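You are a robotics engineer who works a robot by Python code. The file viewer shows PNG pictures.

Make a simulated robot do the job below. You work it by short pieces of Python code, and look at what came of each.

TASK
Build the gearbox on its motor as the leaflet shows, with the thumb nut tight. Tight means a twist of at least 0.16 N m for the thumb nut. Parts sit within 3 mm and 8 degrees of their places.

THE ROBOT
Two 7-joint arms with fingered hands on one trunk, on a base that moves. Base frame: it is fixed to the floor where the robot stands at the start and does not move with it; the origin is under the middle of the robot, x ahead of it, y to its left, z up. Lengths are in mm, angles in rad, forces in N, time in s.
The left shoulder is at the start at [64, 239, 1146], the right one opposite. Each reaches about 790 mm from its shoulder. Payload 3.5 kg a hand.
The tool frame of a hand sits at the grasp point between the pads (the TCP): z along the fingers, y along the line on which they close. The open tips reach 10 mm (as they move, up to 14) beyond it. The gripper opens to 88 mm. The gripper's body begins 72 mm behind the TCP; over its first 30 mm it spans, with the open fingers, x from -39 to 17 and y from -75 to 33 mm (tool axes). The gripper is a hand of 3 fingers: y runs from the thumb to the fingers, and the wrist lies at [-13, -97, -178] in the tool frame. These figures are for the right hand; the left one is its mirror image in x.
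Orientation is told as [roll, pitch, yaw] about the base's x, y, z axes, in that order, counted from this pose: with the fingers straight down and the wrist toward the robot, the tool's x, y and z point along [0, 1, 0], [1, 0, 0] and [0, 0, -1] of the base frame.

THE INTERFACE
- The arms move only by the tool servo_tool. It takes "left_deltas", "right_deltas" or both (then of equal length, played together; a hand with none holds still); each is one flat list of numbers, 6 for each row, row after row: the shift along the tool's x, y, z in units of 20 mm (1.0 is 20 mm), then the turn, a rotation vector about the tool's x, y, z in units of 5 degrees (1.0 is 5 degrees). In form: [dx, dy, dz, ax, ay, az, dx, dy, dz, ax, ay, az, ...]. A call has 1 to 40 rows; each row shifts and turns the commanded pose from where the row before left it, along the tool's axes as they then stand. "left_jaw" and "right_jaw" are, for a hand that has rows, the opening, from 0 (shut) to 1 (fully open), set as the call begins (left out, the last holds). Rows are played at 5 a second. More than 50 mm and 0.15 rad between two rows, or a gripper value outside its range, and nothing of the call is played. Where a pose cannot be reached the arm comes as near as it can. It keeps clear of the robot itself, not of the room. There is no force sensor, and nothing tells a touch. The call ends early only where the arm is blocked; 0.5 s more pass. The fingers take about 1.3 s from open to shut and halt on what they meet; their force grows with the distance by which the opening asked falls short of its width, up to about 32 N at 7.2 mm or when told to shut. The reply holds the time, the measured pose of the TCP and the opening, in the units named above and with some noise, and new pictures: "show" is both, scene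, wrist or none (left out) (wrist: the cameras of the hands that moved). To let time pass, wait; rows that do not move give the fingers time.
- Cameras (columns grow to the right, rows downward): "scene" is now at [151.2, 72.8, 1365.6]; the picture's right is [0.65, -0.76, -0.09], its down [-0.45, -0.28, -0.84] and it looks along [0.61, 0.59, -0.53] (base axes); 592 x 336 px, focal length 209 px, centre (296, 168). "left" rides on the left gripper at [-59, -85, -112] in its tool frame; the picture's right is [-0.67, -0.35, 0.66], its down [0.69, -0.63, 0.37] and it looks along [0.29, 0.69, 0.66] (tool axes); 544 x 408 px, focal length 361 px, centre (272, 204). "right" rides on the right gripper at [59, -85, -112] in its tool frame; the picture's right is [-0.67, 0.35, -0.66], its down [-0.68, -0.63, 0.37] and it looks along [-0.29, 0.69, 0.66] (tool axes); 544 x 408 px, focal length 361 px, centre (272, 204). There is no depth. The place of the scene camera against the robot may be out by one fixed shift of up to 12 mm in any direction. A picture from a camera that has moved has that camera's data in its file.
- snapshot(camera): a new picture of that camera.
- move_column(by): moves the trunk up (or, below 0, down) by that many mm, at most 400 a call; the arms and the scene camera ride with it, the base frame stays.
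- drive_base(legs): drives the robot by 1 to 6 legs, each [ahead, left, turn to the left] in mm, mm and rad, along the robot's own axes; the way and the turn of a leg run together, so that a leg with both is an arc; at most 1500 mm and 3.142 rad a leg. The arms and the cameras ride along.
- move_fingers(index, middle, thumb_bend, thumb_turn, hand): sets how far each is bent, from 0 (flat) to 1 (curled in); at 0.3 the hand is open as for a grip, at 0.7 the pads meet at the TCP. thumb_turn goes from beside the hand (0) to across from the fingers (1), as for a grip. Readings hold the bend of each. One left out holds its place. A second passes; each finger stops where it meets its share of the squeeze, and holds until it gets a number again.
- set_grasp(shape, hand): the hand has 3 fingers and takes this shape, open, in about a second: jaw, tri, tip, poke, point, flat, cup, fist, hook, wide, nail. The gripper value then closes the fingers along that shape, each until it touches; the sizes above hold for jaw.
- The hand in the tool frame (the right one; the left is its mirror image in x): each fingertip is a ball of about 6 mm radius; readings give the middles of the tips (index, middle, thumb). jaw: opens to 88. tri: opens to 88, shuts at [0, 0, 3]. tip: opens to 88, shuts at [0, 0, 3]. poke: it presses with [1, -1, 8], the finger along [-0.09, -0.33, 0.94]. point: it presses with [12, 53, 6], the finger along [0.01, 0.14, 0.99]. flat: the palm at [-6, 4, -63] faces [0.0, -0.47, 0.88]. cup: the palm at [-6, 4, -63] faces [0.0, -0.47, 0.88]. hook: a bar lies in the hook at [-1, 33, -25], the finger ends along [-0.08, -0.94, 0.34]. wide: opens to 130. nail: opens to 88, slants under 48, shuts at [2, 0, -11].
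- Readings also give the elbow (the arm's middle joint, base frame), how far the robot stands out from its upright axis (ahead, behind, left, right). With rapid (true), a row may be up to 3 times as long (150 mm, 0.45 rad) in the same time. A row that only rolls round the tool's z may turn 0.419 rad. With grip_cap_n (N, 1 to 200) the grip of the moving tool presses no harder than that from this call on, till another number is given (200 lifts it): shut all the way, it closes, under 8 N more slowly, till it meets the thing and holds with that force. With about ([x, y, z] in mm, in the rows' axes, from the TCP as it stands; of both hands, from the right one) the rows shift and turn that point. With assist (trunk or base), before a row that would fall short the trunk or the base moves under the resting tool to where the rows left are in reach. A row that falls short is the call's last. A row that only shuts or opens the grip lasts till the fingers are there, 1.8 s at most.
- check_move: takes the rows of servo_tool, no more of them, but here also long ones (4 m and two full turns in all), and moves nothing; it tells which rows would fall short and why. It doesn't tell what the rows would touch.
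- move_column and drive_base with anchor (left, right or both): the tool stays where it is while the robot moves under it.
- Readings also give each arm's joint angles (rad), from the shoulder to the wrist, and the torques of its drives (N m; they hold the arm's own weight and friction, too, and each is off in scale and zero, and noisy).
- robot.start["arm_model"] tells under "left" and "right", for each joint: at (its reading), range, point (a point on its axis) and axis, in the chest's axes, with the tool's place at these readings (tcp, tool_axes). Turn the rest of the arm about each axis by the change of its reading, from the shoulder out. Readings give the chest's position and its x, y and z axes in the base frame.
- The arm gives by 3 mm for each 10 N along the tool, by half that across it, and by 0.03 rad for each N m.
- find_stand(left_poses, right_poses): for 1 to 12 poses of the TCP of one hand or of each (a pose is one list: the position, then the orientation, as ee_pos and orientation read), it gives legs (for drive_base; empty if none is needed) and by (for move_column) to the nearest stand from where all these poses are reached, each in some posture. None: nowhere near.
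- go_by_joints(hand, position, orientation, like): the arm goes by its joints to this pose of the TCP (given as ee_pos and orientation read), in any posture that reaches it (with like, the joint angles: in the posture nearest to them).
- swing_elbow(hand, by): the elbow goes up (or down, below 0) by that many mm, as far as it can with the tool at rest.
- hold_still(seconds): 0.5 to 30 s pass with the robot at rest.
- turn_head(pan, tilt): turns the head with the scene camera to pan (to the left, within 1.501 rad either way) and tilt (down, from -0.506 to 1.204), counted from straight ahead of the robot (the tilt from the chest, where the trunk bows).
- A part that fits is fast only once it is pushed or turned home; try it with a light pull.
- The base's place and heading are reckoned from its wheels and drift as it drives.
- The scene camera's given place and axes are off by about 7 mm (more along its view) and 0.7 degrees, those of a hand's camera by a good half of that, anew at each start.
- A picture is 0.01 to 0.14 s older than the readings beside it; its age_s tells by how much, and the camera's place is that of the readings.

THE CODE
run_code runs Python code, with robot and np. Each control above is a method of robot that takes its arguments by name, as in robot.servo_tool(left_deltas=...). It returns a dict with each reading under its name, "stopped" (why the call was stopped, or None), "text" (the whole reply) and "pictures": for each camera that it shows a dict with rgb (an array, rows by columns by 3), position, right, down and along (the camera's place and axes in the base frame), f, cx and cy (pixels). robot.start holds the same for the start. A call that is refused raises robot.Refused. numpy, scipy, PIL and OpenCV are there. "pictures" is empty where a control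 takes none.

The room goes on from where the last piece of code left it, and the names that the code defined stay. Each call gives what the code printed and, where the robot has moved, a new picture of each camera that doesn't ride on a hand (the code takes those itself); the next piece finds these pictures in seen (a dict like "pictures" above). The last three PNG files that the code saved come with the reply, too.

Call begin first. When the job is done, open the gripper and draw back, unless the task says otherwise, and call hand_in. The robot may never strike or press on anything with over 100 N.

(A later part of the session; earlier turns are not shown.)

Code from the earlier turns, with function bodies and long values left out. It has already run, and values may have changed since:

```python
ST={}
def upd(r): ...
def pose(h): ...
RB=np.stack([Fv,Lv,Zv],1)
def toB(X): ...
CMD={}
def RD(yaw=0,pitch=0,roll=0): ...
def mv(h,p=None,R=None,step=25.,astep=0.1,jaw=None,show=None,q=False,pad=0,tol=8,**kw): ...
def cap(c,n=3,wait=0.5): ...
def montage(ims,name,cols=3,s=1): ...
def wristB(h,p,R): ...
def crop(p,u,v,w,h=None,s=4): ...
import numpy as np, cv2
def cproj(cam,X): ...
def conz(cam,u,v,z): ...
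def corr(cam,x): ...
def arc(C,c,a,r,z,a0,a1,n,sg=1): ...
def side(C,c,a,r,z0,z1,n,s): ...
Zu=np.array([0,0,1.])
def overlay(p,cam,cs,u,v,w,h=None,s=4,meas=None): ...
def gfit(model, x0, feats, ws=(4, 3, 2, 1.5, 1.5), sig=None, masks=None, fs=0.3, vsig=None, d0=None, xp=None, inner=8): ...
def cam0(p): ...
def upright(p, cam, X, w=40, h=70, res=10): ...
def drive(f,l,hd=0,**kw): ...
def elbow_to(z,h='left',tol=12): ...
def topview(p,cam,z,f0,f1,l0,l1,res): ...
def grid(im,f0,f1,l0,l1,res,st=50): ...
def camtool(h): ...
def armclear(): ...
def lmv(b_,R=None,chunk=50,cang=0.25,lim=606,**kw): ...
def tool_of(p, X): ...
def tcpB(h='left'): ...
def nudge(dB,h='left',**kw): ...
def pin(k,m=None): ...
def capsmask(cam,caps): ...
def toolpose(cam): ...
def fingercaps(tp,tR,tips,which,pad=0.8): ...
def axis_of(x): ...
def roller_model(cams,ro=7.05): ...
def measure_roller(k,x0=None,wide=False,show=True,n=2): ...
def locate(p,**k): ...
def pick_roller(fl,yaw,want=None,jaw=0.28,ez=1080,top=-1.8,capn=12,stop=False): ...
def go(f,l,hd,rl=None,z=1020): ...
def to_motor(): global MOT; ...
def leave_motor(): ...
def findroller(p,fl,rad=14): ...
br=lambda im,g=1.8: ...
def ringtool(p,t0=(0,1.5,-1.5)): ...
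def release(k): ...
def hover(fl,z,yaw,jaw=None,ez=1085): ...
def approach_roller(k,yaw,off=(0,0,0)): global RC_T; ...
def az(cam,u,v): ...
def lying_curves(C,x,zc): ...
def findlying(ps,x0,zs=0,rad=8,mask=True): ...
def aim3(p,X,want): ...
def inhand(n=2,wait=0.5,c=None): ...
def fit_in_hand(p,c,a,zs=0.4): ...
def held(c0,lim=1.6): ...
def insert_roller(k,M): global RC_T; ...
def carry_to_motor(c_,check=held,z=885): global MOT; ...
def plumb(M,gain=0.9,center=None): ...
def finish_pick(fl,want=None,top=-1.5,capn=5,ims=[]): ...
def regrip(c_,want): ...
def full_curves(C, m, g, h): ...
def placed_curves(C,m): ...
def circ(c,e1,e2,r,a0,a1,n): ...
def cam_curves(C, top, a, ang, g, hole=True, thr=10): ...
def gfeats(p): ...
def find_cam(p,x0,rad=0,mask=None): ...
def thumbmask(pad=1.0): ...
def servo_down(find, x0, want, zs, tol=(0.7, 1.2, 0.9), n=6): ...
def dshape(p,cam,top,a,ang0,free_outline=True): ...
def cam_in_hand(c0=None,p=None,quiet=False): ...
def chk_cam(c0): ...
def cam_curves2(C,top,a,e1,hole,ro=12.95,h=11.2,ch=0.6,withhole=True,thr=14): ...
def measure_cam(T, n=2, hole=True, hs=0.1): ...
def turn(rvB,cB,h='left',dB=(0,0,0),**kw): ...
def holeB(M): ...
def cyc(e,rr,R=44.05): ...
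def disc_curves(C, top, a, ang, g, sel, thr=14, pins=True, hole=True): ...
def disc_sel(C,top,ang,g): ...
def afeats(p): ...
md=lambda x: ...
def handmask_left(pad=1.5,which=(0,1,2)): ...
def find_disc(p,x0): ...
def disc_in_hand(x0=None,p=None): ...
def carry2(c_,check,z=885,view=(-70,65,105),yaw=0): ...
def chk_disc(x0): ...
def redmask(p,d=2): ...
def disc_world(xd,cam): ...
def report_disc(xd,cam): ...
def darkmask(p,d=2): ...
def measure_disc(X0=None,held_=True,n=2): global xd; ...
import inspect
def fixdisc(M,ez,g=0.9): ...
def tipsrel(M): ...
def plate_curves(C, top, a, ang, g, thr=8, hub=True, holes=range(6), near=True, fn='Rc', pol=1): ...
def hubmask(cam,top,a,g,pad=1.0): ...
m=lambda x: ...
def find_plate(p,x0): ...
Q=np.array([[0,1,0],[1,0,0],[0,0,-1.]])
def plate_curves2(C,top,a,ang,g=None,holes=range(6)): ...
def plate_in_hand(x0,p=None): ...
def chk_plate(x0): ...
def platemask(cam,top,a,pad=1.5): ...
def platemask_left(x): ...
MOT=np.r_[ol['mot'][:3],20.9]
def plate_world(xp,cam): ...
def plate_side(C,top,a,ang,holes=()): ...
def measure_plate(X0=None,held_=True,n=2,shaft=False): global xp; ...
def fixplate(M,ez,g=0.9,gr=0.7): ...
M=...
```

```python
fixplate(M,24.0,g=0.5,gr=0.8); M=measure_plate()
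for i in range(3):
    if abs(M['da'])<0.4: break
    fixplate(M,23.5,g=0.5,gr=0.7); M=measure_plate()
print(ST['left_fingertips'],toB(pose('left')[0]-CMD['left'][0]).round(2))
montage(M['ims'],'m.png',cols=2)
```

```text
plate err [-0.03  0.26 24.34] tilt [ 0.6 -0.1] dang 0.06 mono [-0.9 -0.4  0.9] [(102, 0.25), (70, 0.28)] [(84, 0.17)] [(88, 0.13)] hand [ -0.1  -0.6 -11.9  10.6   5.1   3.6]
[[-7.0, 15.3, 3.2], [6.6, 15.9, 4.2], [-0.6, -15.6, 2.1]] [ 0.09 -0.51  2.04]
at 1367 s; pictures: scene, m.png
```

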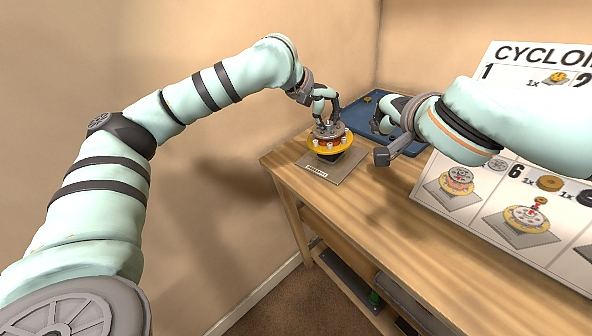

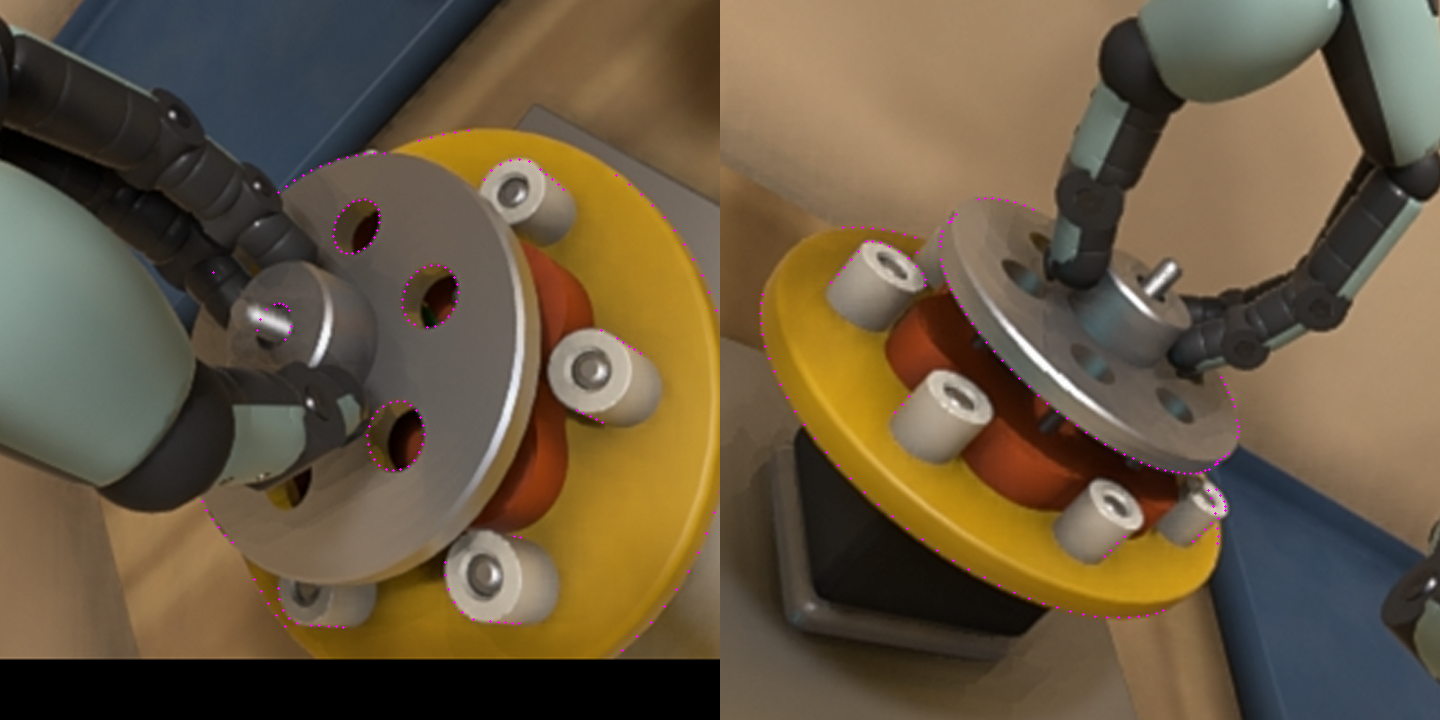

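```python
for zt in (21,18,15.5):
    z0=M['e'][2]; nudge([-0.4*M['e'][0],-0.4*M['e'][1],zt-z0],step=1.2,q=True); M=measure_plate()
    print(ST['left_fingertips'],toB(pose('left')[0]-CMD['left'][0]).round(2))
    if M['e'][2]>zt+1.2: break
montage(M['ims'],'m.png',cols=2)
```

```text
plate err [-0.15 -0.3  20.39] tilt [-0.3  1. ] dang 0.33 mono [-0.8 -0.3  0.9] [(104, 0.3), (74, 0.24)] [(84, 0.16)] [(90, 0.16)] hand [ -0.1  -0.3 -11.8  10.7   3.2   5. ]
[[-7.0, 15.3, 3.2], [6.6, 15.9, 4.2], [-0.1, -16.1, 2.3]] [ 1.42 -1.92  1.78]
plate err [ 0.2   0.3  18.23] tilt [-1.4 -1.4] dang 0.61 mono [-0.9 -0.4  1. ] [(100, 0.34), (73, 0.38)] [(87, 0.18)] [(82, 0.16)] hand [ -0.2  -0.  -11.5  10.7   1.8   0.9]
[[-7.0, 13.5, 3.4], [7.0, 15.3, 3.0], [-0.1, -16.1, 2.3]] [ 0.68 -1.54  1.56]
plate err [ 0.26  0.69 15.98] tilt [-1.4 -1.8] dang 0.86 mono [-0.9 -0.4  1. ] [(101, 0.35), (64, 0.42)] [(90, 0.18)] [(81, 0.18)] hand [ -0.1  -0.1 -11.4  11.3   1.8   0.1]
[[-7.0, 16.3, 3.0], [7.0, 15.3, 3.0], [-0.1, -16.1, 2.3]] [ 1.59 -0.89  1.59]
at 1371 s; pictures: scene, m.png
```

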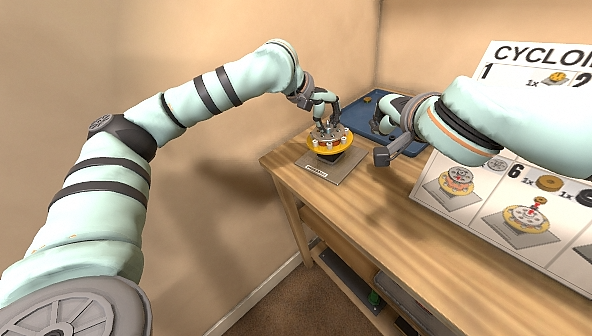

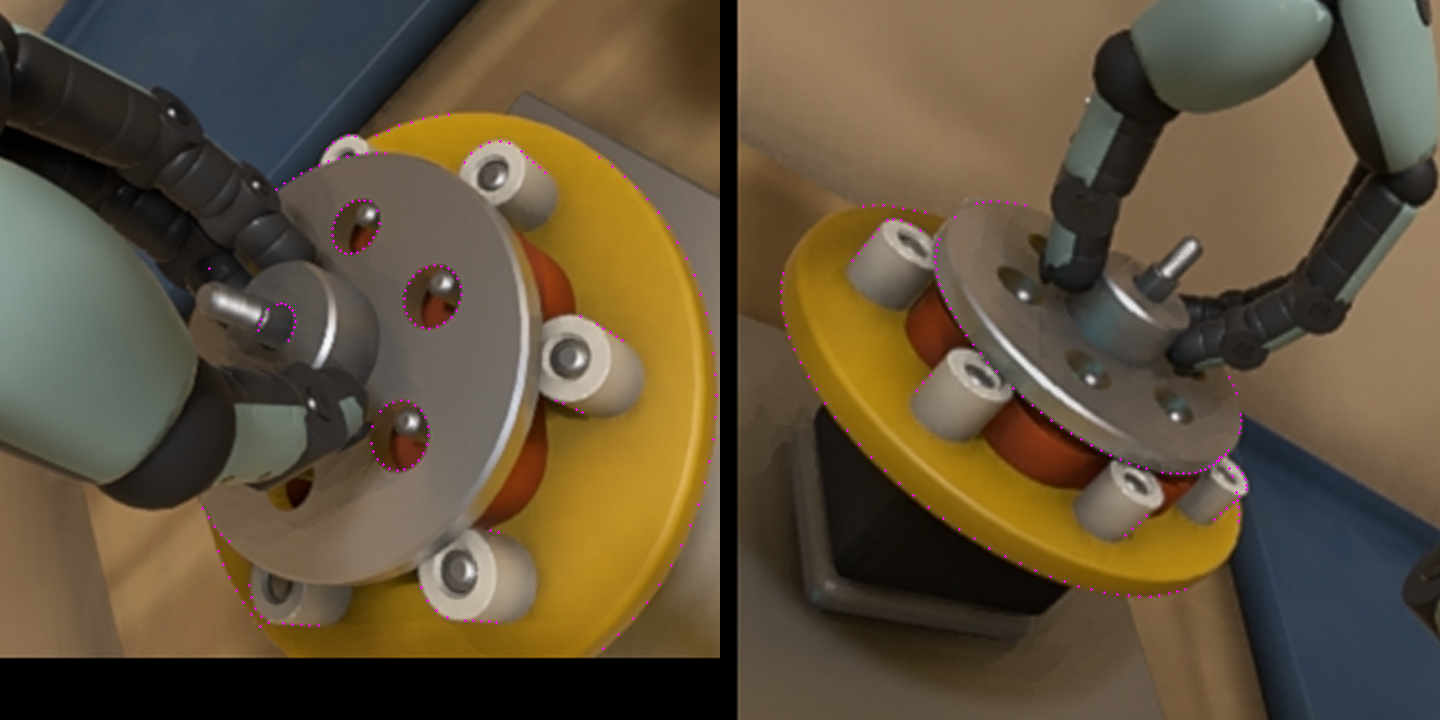

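```python
nudge([-0.1,-0.3,-1.6],step=1.0,q=True); M=measure_plate()
mv('left',jaw=0.42,pad=6,q=True); print(ST['left_gripper_width'],ST['left_fingertips'])
nudge([0,0,12],step=3,q=True); lmv(MOT[:3]+[0,0,80],RD(0),step=8,jaw=0.9)
M=measure_plate(X0=M['x'],held_=False,shaft=False)
montage(M['ims'],'m.png',cols=2)
```

```text
plate err [-0.27 -0.08 14.2 ] tilt [-0.7 -0.7] dang -0.64 mono [-0.6 -0.3  0.8] [(96, 0.29), (69, 0.51)] [(92, 0.18)] [(81, 0.13)] hand [  0.1  -0.3 -11.5   9.7   2.2   1.1]
35.3 [[-7.1, 23.9, 2.6], [7.3, 24.1, 3.0], [0.6, -25.0, 3.3]]
left B [972.9 494.5 978.2] err [-0.2 -0.8  2. ] rot [ 0.1 -0.2 -0.1] w 79.6 elb [ 602.  581. 1081.]
plate err [-0.44 -0.21 13.88] tilt [-0.4 -0.3] dang -0.82 mono [0.1 0.1 0.3] [(129, 0.28), (79, 0.34)] [(70, 0.21)] [(83, 0.16)] hand [  0.1  -0.3 -11.5   9.7   2.2   1.1]
at 1377 s; pictures: scene, m.png
```

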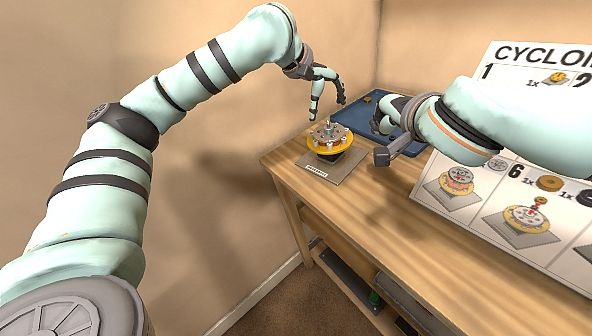

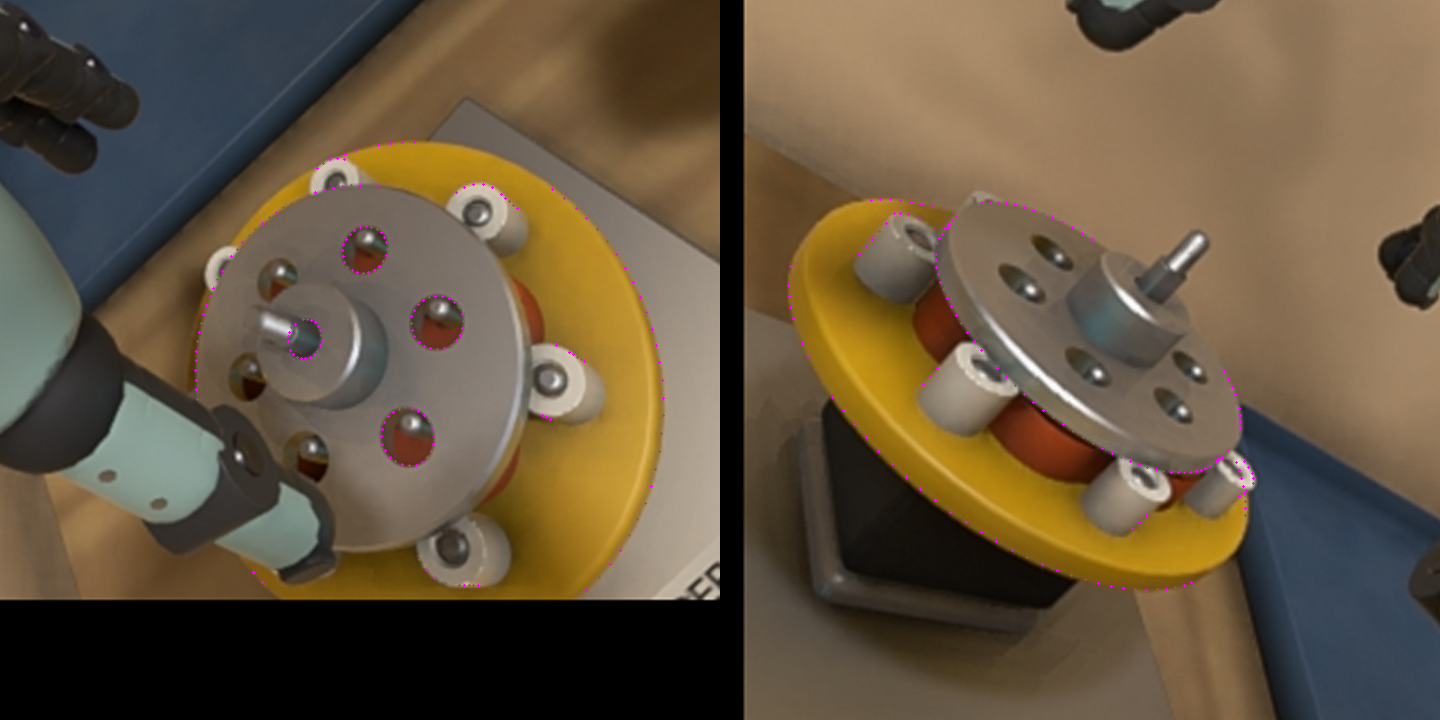

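```python
PLATE=M['x'].copy()
im1=upright(M['pr'],M['cams'][1],MOT[:3]+[0,0,40],w=40,h=44,res=16)
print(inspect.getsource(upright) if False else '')
im1=np.ascontiguousarray(im1)
cam=M['cams'][1]
u,v=cproj(cam,MOT[:3]+[0,0,42])
cs=[arc(cam[0],MOT[:3],Zu,4,42,-90,90,9),arc(cam[0],MOT[:3],Zu,3,54,90,270,9),arc(cam[0],MOT[:3],Zu,12.85,33.8,90,270,19)]
im2=overlay(M['pr'],cam,[(c[0],) for c in cs],u,v,88,88,8)
montage([im1,im2],'a.png',cols=2)
leave_motor()
lmv((1080,450,1010),RD(0),q=True); elbow_to(1110,tol=20)
drive(490,50,0,anchor='left')
hover(np.array([1143,417.]),900,0,jaw=1.0,ez=1085)
pa=cap('left',3)
lmv((1143,417,862),RD(0),step=12); pb=cap('left',3)
montage([br(pa['rgb'],1.3),br(pb['rgb'],1.3)],'m.png',cols=2,s=1.4)
```

```text
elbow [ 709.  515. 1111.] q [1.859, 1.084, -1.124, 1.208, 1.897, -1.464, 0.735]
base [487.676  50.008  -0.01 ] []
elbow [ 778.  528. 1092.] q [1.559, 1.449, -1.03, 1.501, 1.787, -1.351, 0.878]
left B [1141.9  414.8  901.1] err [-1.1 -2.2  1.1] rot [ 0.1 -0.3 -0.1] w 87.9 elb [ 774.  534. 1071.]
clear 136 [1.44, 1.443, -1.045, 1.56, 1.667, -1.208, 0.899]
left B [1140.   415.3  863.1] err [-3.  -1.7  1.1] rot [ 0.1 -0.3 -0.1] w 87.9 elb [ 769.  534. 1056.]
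at 1397 s; pictures: scene, a.png, m.png
```

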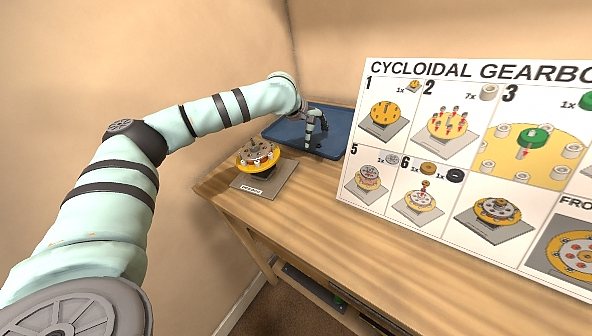

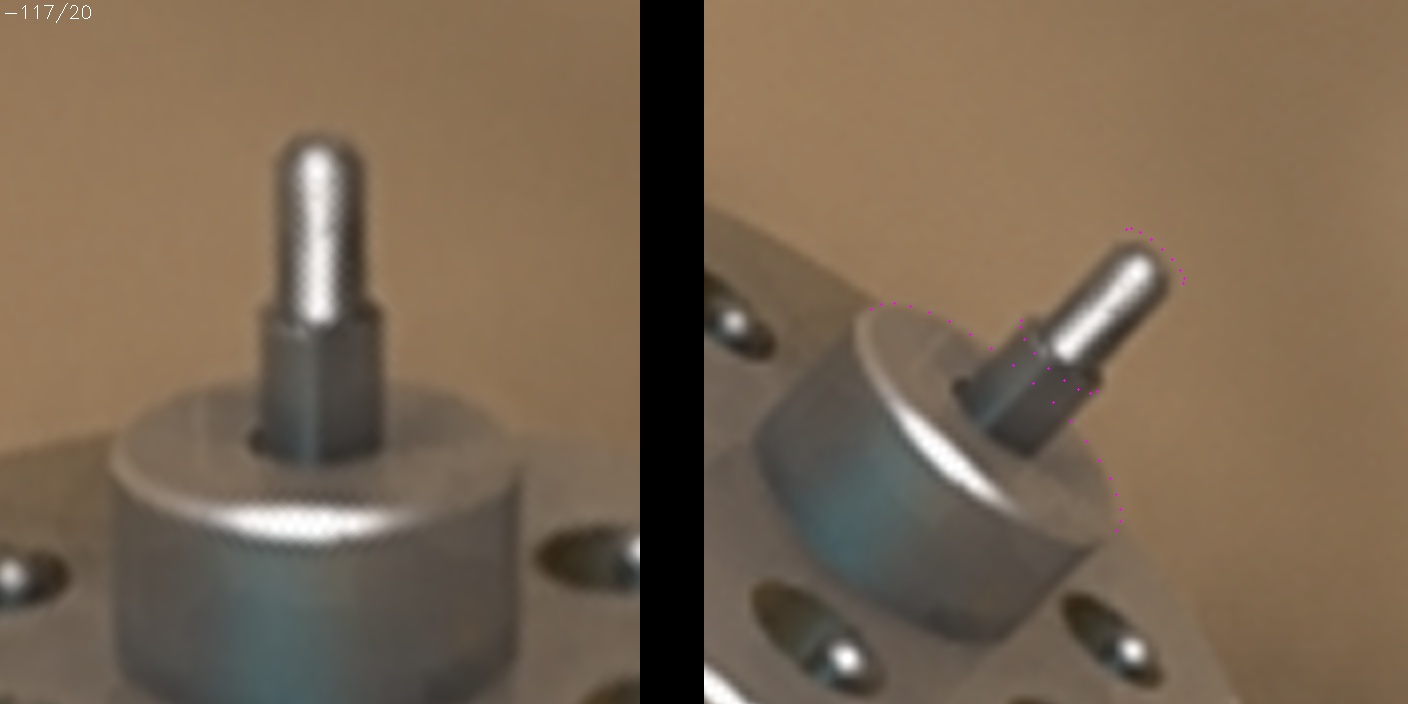

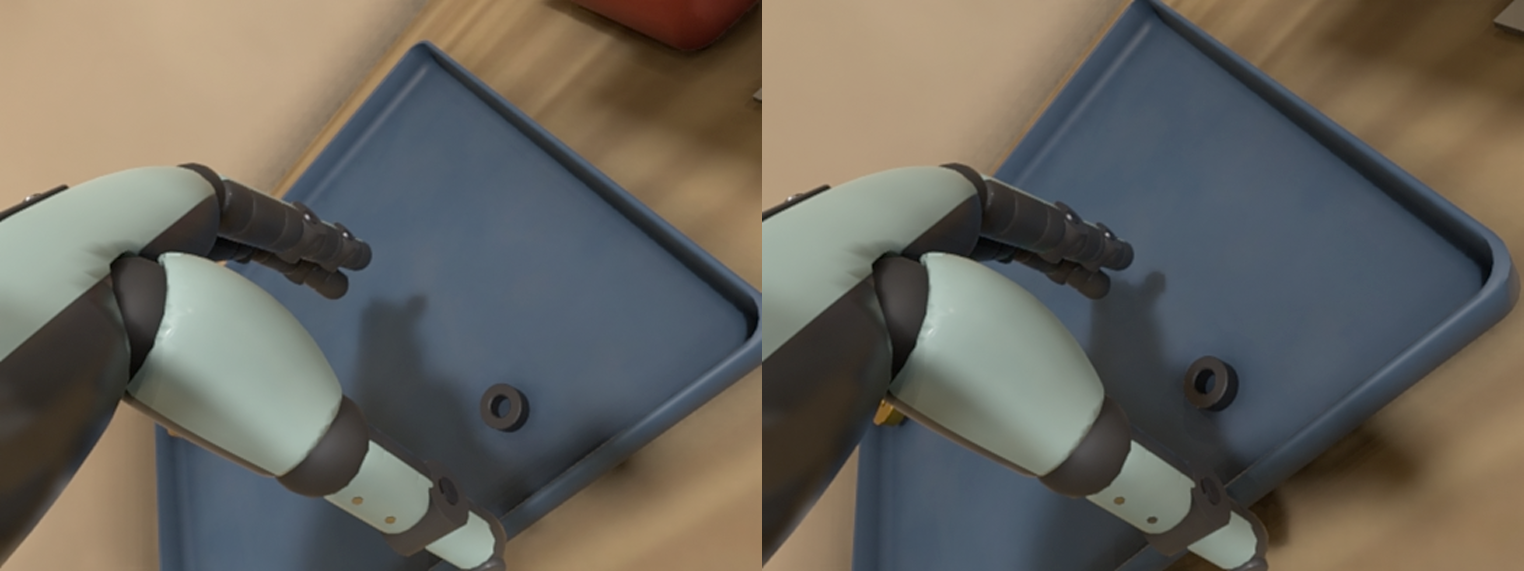

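```python
ps=[pa,pb]; cams=[cam0(p) for p in ps]
for p,c in zip(ps,cams): print(conz(c,*( (503/1.4,407/1.4) if p is pa else ((1208-762)/1.4,381/1.4)),831))
def sp_curves(C,bot,a,ro,ri,h,thr=4):
    return [(arc(C,bot,a,ro,h-0.1,95,265,18),'rgb',0,thr),(arc(C,bot,a,ro,0.1,-85,85,18),'rgb',0,thr),(arc(C,bot,a,ri,h,0,340,18),'rgb',0,thr),(arc(C,bot,a,ro-0.2,h-0.1,-70,70,12),'rgb',0,thr)]+[(side(C,bot,a,ro,1,h-1,4,s),'rgb',0,thr) for s in(1,-1)]
X=conz(cams[1],(1208-762)/1.4,381/1.4,831)
m=lambda x:[(c,sp_curves(c[0],x[:3],Zu,*x[3:6])) for c in cams]
o=gfit(m,np.r_[X[:2],823.7,8.7,4.3,7.5],[afeats(p) for p in ps],ws=(4,3,2,1.5,1.5),sig=[3,3,0.3,1,1,2],vsig=(0.7,0.002))
print(o['x'].round(2),o['q']); SX=o['x'].copy()
ims=[]
for i,p in enumerate(ps):
    c=corr(cams[i],o['D'][i]); u,v=cproj(c,o['x'][:3]+[0,0,4]); ims.append(br(overlay(p,c,sp_curves(c[0],o['x'][:3],Zu,*o['x'][3:6]),u,v,64,64,9),2.0))
ims.append(br(grid(topview(pb,cams[1],837,1090,1186,370,466,6),1090,1186,370,466,6,st=10),1.8))
montage(ims,'m.png',cols=3)
```

```text
[1145.11   415.505  831.   ]
[1144.825  414.694  831.   ]
[1146.4   416.14  823.71    9.03    4.44    6.74] [(73, 0.15), (74, 0.18)]
at 1397 s; pictures: m.png
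```

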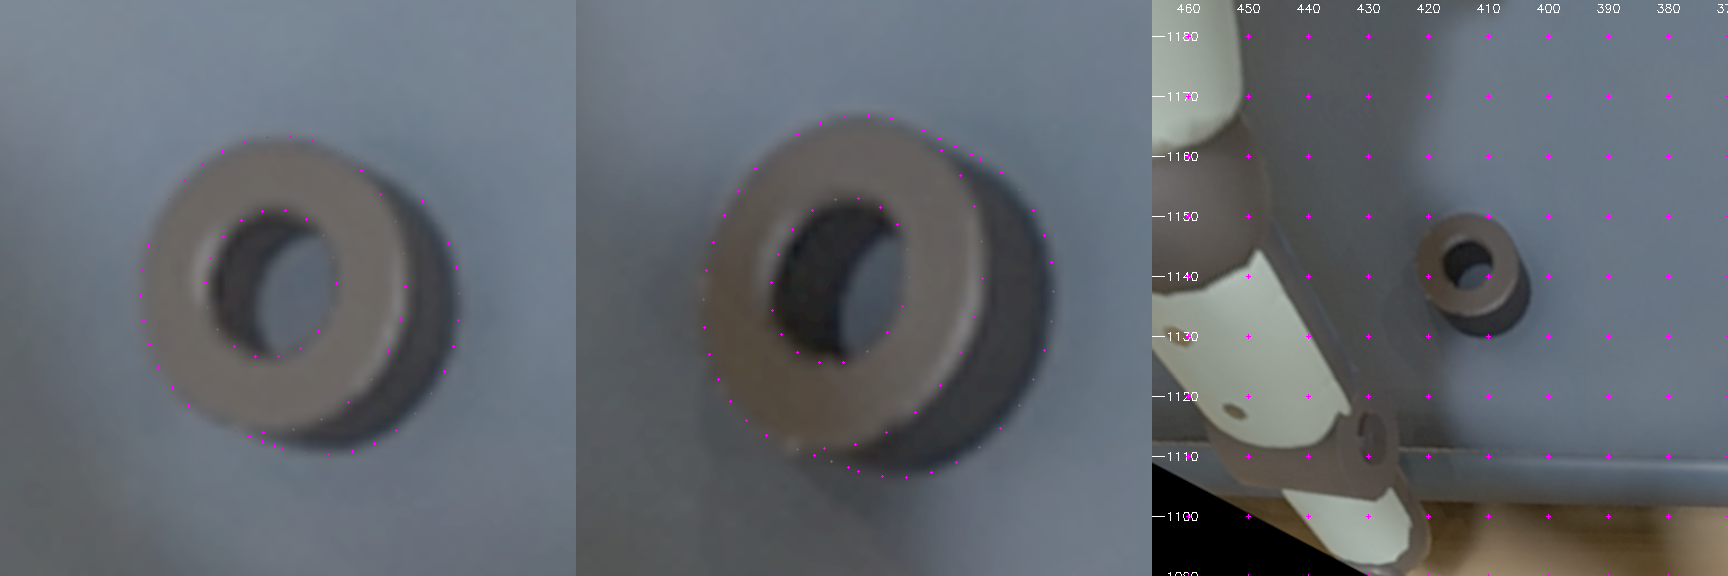

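```python
lmv((1150,420,875),RD(-25),step=12)
upd(robot.set_grasp(shape='nail',hand='left'))
ims=[]
for j in (0.5,0.32,0.2,0.1):
    mv('left',jaw=j,pad=6,q=True,grip_cap_n=5); print(j,ST['left_gripper_width'],ST['left_fingertips'])
    p=cap('left',1,wait=0); ims.append(br(crop(p,250,250,260,260,1.8),1.5))
montage(ims,'m.png',cols=4)
```

```text
left B [1149.   416.9  876.2] err [-1.  -3.1  1.2] rot [-0.2  0.4  0.4] w 87.9 elb [ 781.  530. 1048.]
0.5 44.4 [[-1.6, 27.6, -10.5], [8.3, -3.1, -39.9], [0.5, -28.6, -12.9]]
0.32 28.4 [[-1.8, 19.7, -10.2], [8.3, -3.1, -39.9], [-0.7, -20.7, -12.1]]
0.2 18.0 [[-1.7, 15.2, -10.5], [7.0, -3.0, -40.7], [-2.1, -16.3, -11.5]]
0.1 7.7 [[-2.7, 9.8, -10.8], [7.1, -2.4, -39.4], [-2.0, -10.8, -11.2]]
at 1409 s; pictures: scene, m.png
```

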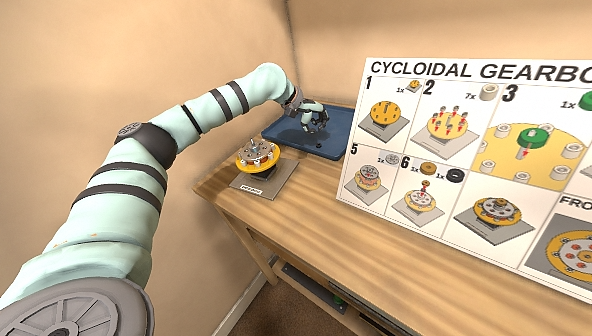

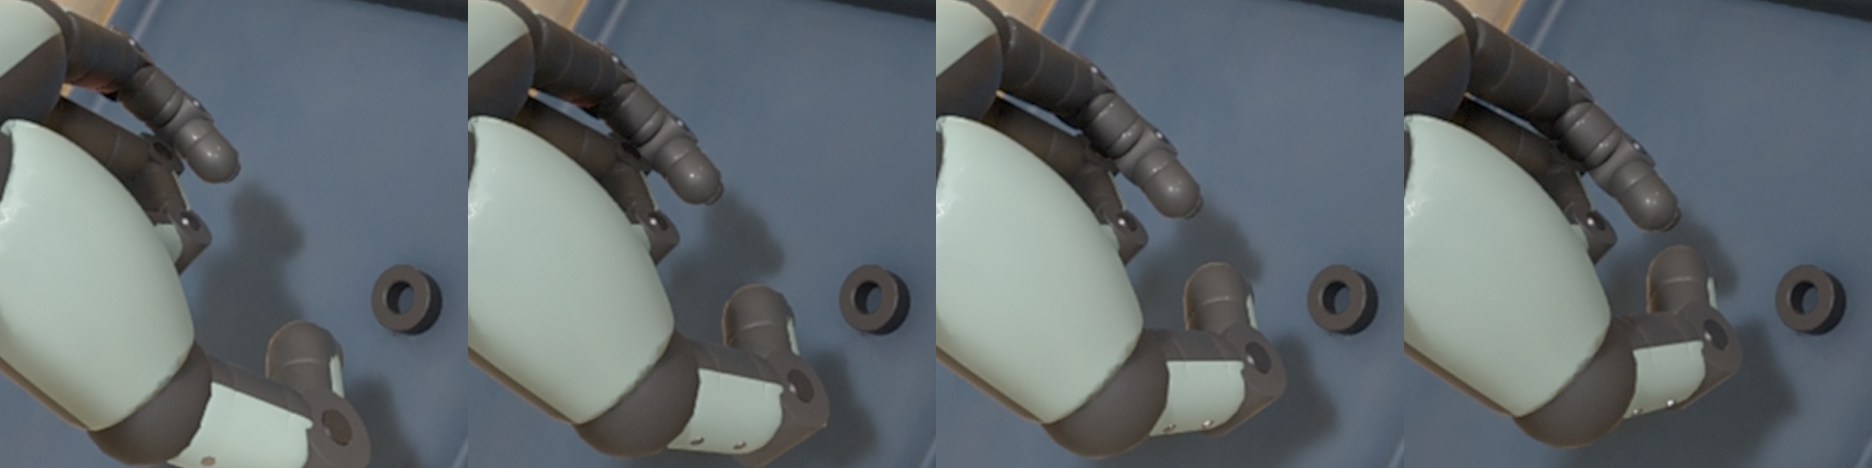

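```python
upd(robot.set_grasp(shape='tri',hand='left')); mv('left',jaw=0.33,pad=6,q=True,grip_cap_n=5); print(ST['left_gripper_width'],ST['left_fingertips'])
SG=np.array([9.0,4.4,7.0]); ZF=823.7
def find_sp(p,x0):
    cam=cam0(p); hm=handmask_left(pad=1.0)
    m=lambda x:[(cam,sp_curves(cam[0],np.r_[x[:2],ZF],Zu,*SG))]
    best=None
    for d in ((0,0),(2,0),(-2,0),(0,2),(0,-2)):
        o=gfit(m,x0[:2]+d,[afeats(p)],ws=(3,2,1.5,1.5),sig=[3,3],masks=[hm]); sc=o['q'][0][0]/(0.3+o['q'][0][1])
        if best is None or sc>best[0]: best=(sc,o)
    o=best[1]; o['X']=np.r_[o['x'][:2],ZF]
    u,v=cproj(cam,o['X']+[0,0,4]); o['im']=br(overlay(p,cam,m(o['x'])[0][1],u,v,140,140,5),1.8); return o
lmv(np.r_[SX[:2],850],RD(-25),step=10)
p=cap('left',2); o=find_sp(p,SX[:2]); print(o['x'].round(2),o['q'],tool_of(p,o['X']).round(1),armclear())
montage([o['im']],'m.png',cols=1)
```

```text
29.3 [[-7.1, 19.6, 3.2], [6.2, 21.0, 2.7], [0.4, -21.8, 3.0]]
left B [1144.9  415.2  851.3] err [-1.5 -0.9  1.3] rot [-0.1  0.4  0.5] w 29.3 elb [ 780.  530. 1035.]
[1147.35  416.58] [(57, 0.23)] [ 1.8  1.5 28.1] 86.5221159977788
at 1414 s; pictures: scene, m.png
```

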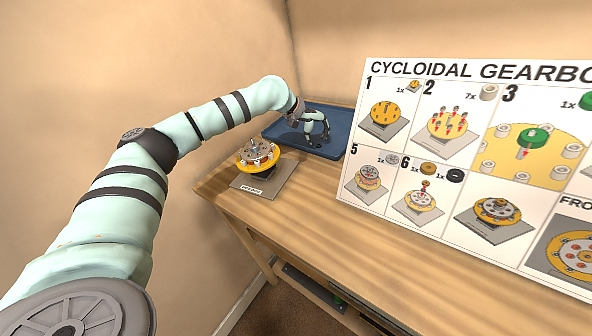

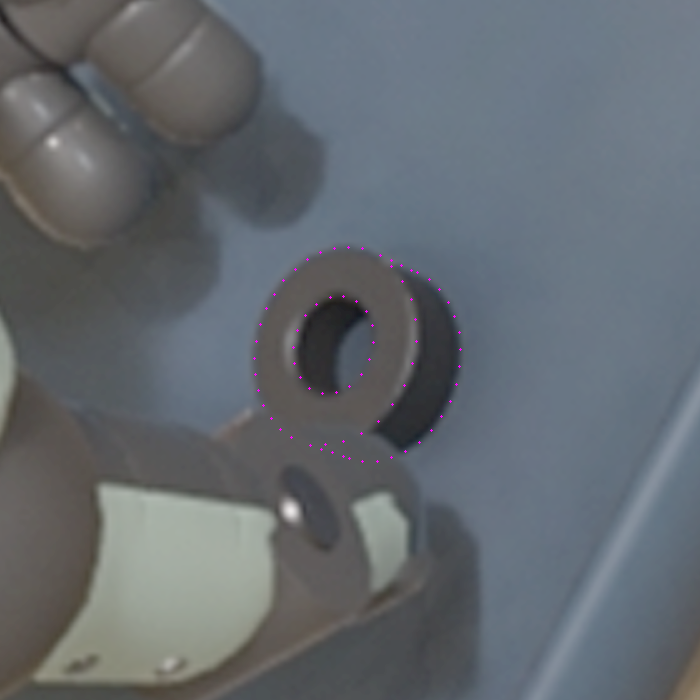

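```python
lmv(np.r_[SX[:2],855],RD(12),step=10); elbow_to(1085,tol=15); print(armclear(),wristB('left',*CMD['left']),ST['left_joint angles'])
p=cap('left',2); o=find_sp(p,SX[:2]); print(o['x'].round(2),o['q'],tool_of(p,o['X']).round(1),armclear())
montage([o['im'],p['rgb']],'m.png',cols=2)
```

```text
left B [1146.3  414.8  856.7] err [-0.1 -1.3  1.7] rot [-0.  -0.   0.2] w 29.3 elb [ 785.  528. 1053.]
elbow [ 786.  524. 1082.] q [1.621, 1.429, -1.391, 1.595, 1.511, -1.126, 1.251]
116.4603612561208 [1049.265  406.941 1034.713] [1.621, 1.429, -1.391, 1.595, 1.511, -1.126, 1.251]
[1147.    416.19] [(58, 0.18)] [ 1.6  1.5 32.6] 116.93804224050832
at 1418 s; pictures: scene, m.png
```

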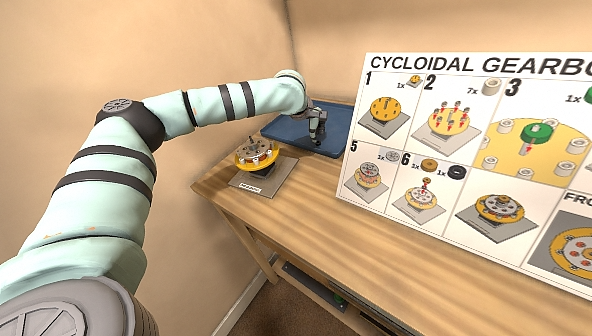

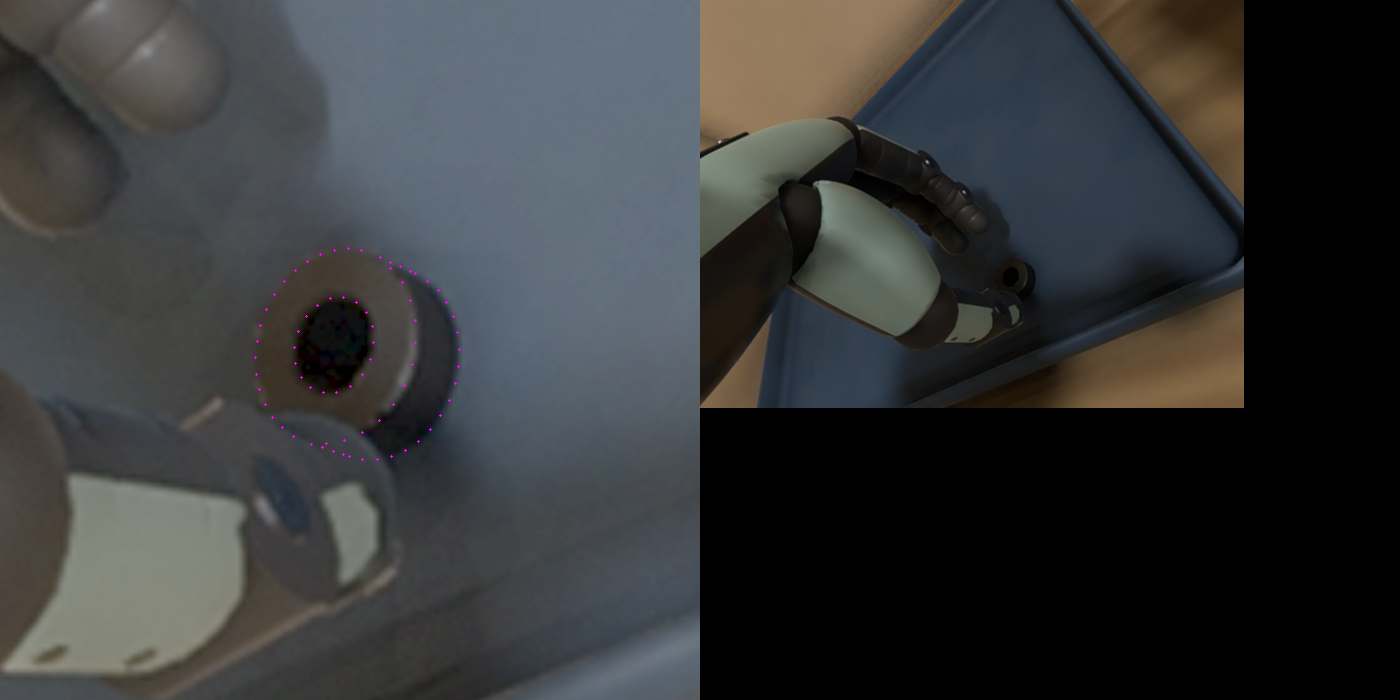

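```python
mv('left',jaw=0.27,pad=6,q=True,grip_cap_n=5); print(ST['left_gripper_width'],ST['left_fingertips'])
o,p=servo_down(find_sp,o['x'],np.array([0.0,0.0]),(21,10.0),tol=(0.7,1.0,0.6))
print(armclear(),tcpB(),ST['left_fingertips'])
montage([o['im'],br(p['rgb'],1.5)],'m.png',cols=2)
```

```text
24.5 [[-7.0, 18.2, 3.1], [7.8, 17.6, 3.1], [-1.0, -18.1, 1.2]]
 pre [1147.2  416.5] [(44, 0.16)] [ 0.7  0.5 22.3]
 down [1147.7  418. ] [(48, 0.29)] [ 0.2  1.5 11.3]
 down [1147.7  416.5] [(44, 0.28)] [ 0.5  0.8 11.3]
 down [1148.3  416.2] [(46, 0.38)] [ 0.5 -0.1 11. ]
 down [1147.6  416.7] [(50, 0.34)] [-0.  -0.4 10.6]
 down [1146.4  416.2] [(44, 0.34)] [-0.2 -0.7 10.4]
99.79027387692533 [1149.266  417.896  830.75 ] [[-7.0, 18.2, 3.1], [6.2, 16.7, 3.1], [-1.0, -17.7, 1.8]]
at 1427 s; pictures: scene, m.png
```

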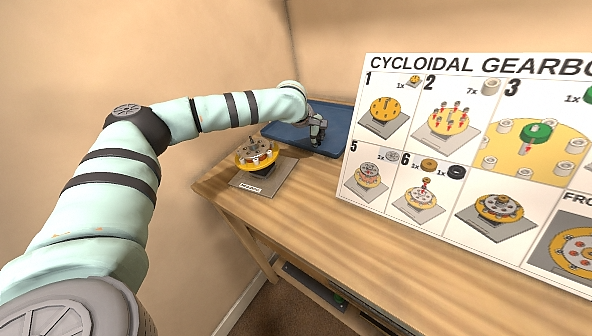

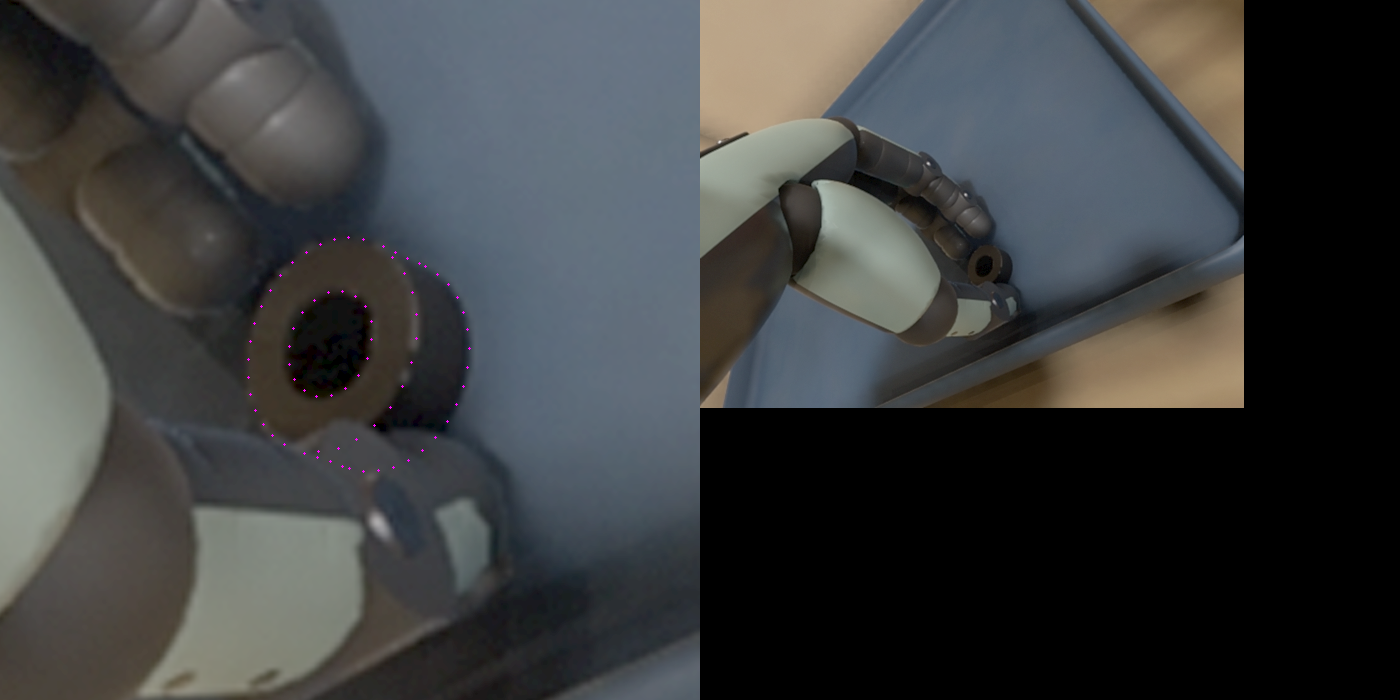

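```python
nudge([0,0,1.0],step=2,q=True)
mv('left',jaw=0.0,pad=8,q=True,grip_cap_n=6); print(ST['left_gripper_width'],ST['left_fingertips'])
def sp_in_hand(x0,p=None,hs=0.0):
    p=p or cap('left',2); ct=camtool('left'); cam=(Q@ct[0],Q@ct[1],ct[2])
    m=lambda x:[(cam,sp_curves(cam[0],x[:3],axis_of(x[3:5]),SG[0],SG[1],x[5]))]
    o=gfit(m,x0,[afeats(p)],ws=(3,2,1.5,1.5),sig=[2,2,0.7,6,6,hs],masks=[handmask_left(pad=0.5,which=(2,))]); print('spacer in hand (y,x,-z,tilt,h)',o['x'].round(2),o['q'],ST['left_gripper_width'])
    o['im']=br(overlay(p,cam,m(o['x'])[0][1],285,268,110,110,5),1.8); return o
o1=sp_in_hand(np.array([0,0,-10.4,0,0,7.0]),hs=1.0)
nudge([0,0,7],step=3,q=True); upd(robot.hold_still(seconds=1.0))
o2=sp_in_hand(o1['x']); print(ST['left_fingertips'])
upd(robot.hold_still(seconds=10)); o3=sp_in_hand(o2['x']); print(ST['left_fingertips'])
montage([o1['im'],o2['im'],o3['im']],'m.png',cols=3)
```

```text
9.4 [[-7.5, 11.4, 3.2], [8.2, 7.2, 3.0], [-0.4, -13.6, 3.2]]
spacer in hand (y,x,-z,tilt,h) [ -1.09  -0.8  -10.51   0.55  -2.01   7.12] [(38, 0.13)] 9.4
spacer in hand (y,x,-z,tilt,h) [ -0.86  -0.47 -10.44   3.37   0.54   7.12] [(33, 0.27)] 10.5
[[-7.4, 9.6, 2.7], [8.2, 7.2, 3.0], [1.3, -13.3, 1.8]]
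spacer in hand (y,x,-z,tilt,h) [ -0.92  -0.94 -10.35   3.55   3.47   7.12] [(30, 0.29)] 10.3
[[-6.8, 11.0, 2.6], [6.5, 9.5, 4.4], [0.0, -13.4, 3.0]]
at 1443 s; pictures: scene, m.png
```

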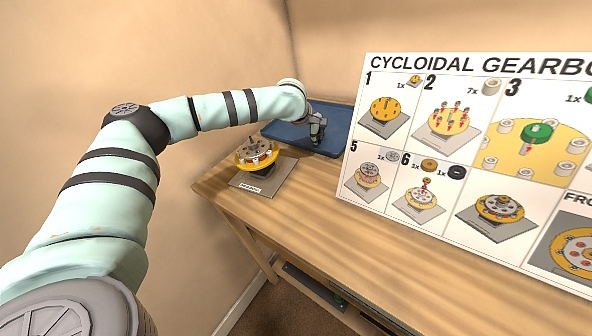

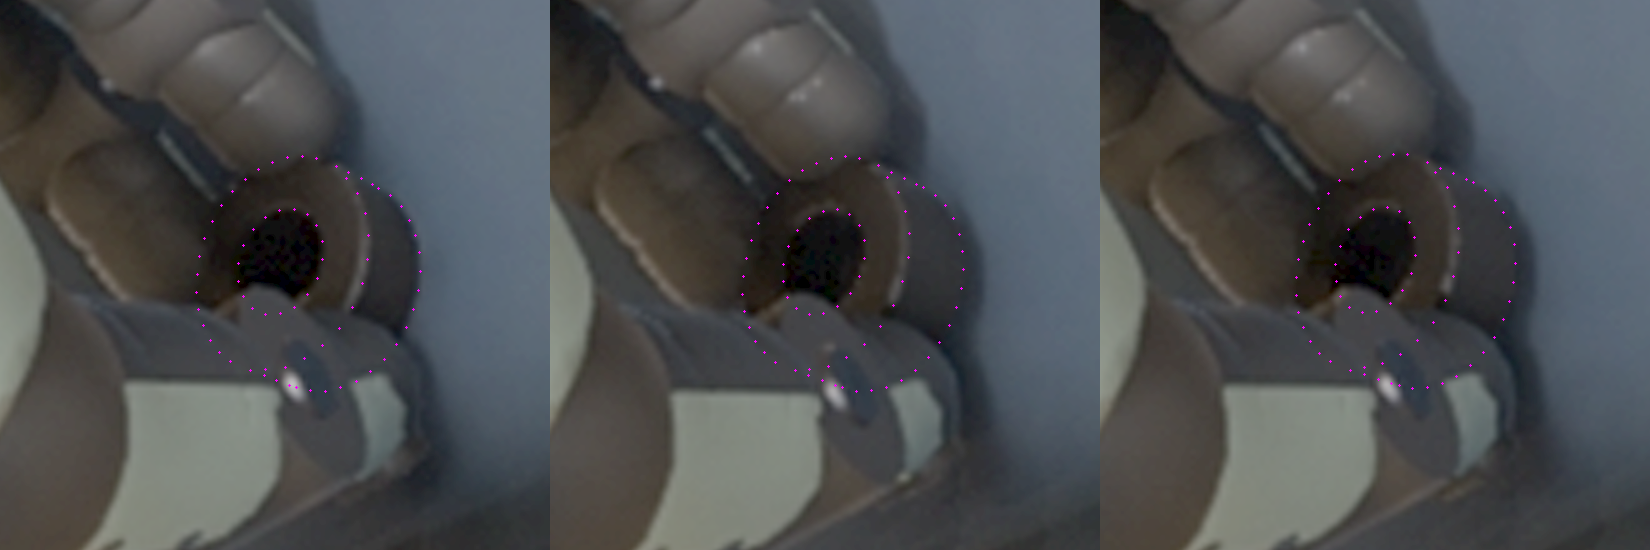

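```python
b=tcpB(); lmv((1190,450,b[2]+1),RD(0),step=8,astep=0.04)
p=cap('left',4); ct=camtool('left'); cam=(Q@ct[0],Q@ct[1],ct[2])
ims=[br(crop(p,285,268,110,110,5),2.0)]
for x0,sg in ((np.array([-1,-1,-10.4,0,0,9.]),[2,2,2,3,3,2]),(np.array([-2,-2.5,-10.4,12,15,7.1]),[2,2,1,20,20,0.0])):
    m=lambda x:[(cam,sp_curves(cam[0],x[:3],axis_of(x[3:5]),SG[0],SG[1],x[5]))]
    o=gfit(m,x0,[afeats(p)],ws=(4,3,2,1.5,1.5),sig=sg,masks=[handmask_left(pad=0.5,which=(2,))]); print(o['x'].round(2),o['q'])
    ims.append(br(overlay(p,cam,m(o['x'])[0][1],285,268,110,110,5),2.0))
print(ST['left_gripper_width'],ST['left_fingertips'])
montage(ims,'m.png',cols=3)
```

```text
left B [1187.4  450.9  838.1] err [-2.6  0.9 -1.7] rot [-0.3  0.2  0.3] w 10.3 elb [ 804.  509. 1055.]
[ -2.15  -1.47 -11.31   1.48   0.26  10.08] [(36, 0.2)]
[-1.55 -1.34 -9.96  7.37  4.72  7.1 ] [(34, 0.4)]
10.3 [[-6.8, 11.0, 2.6], [7.2, 8.0, 3.8], [0.0, -13.4, 3.0]]
at 1446 s; pictures: scene, m.png
```

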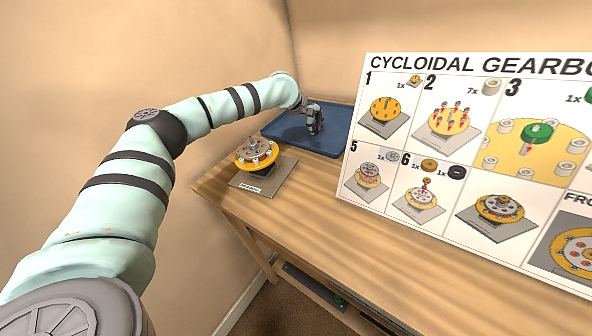

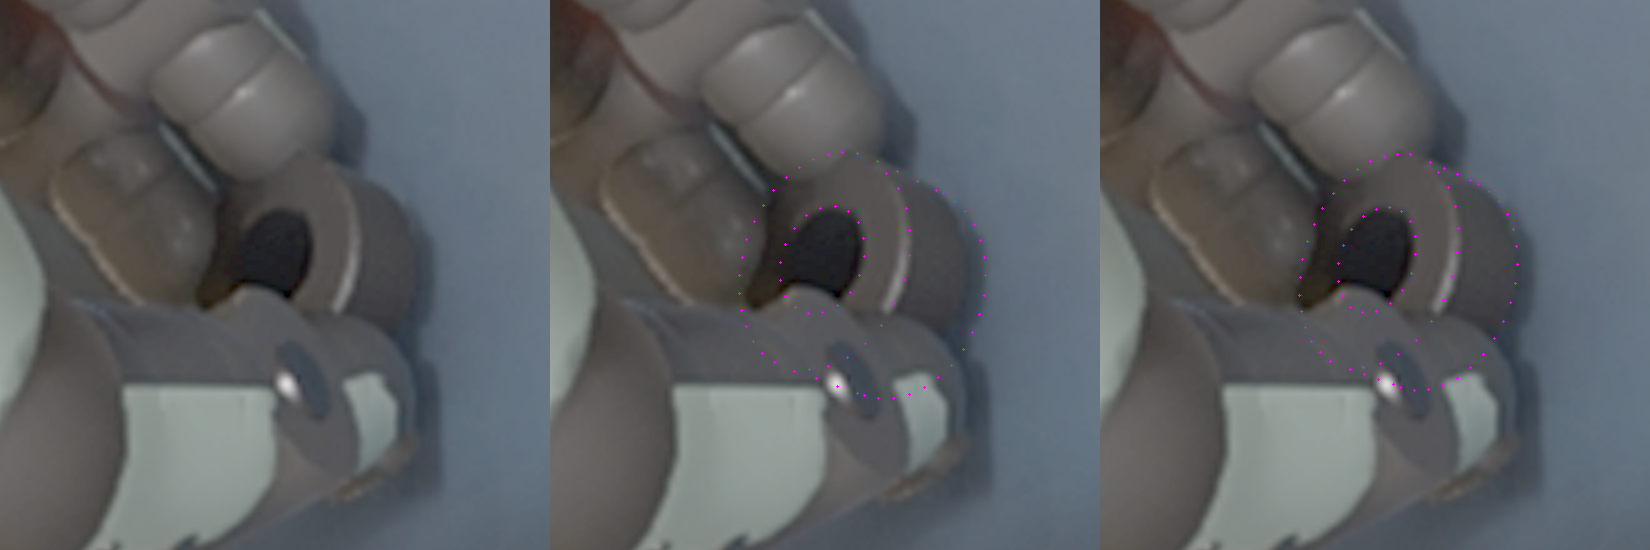

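```python
nudge([0,0,10],step=4,q=True); p1=cap('left',3)
for i in range(3):
    nudge([15,10,4],step=12,q=True); nudge([-15,-10,-4],step=12,q=True)
upd(robot.hold_still(seconds=20)); p2=cap('left',3); print(ST['left_gripper_width'],ST['left_fingertips'])
ims=[]
for p in (p1,p2):
    m=lambda x:[(cam,sp_curves(cam[0],x[:3],axis_of(x[3:5]),SG[0],SG[1],x[5]))]
    o=gfit(m,np.array([-2,-2,-10.4,12,10,7.1]),[afeats(p)],ws=(4,3,2,1.5,1.5),sig=[2,2,1.5,20,20,0.0],masks=[handmask_left(pad=0.5,which=(2,))]); print(o['x'].round(2),o['q'])
    ims+=[br(crop(p,285,268,110,110,5),2.0),br(overlay(p,cam,m(o['x'])[0][1],285,268,110,110,5),2.0)]
montage(ims,'m.png',cols=2)
```

```text
8.8 [[-7.7, 10.9, 2.8], [7.3, 8.2, 2.9], [-0.3, -13.5, 2.4]]
[-1.4  -1.32 -9.91  6.09  4.73  7.1 ] [(32, 0.3)]
[-1.69 -1.74 -9.82  7.59 -0.24  7.1 ] [(40, 0.27)]
at 1473 s; pictures: scene, m.png
```

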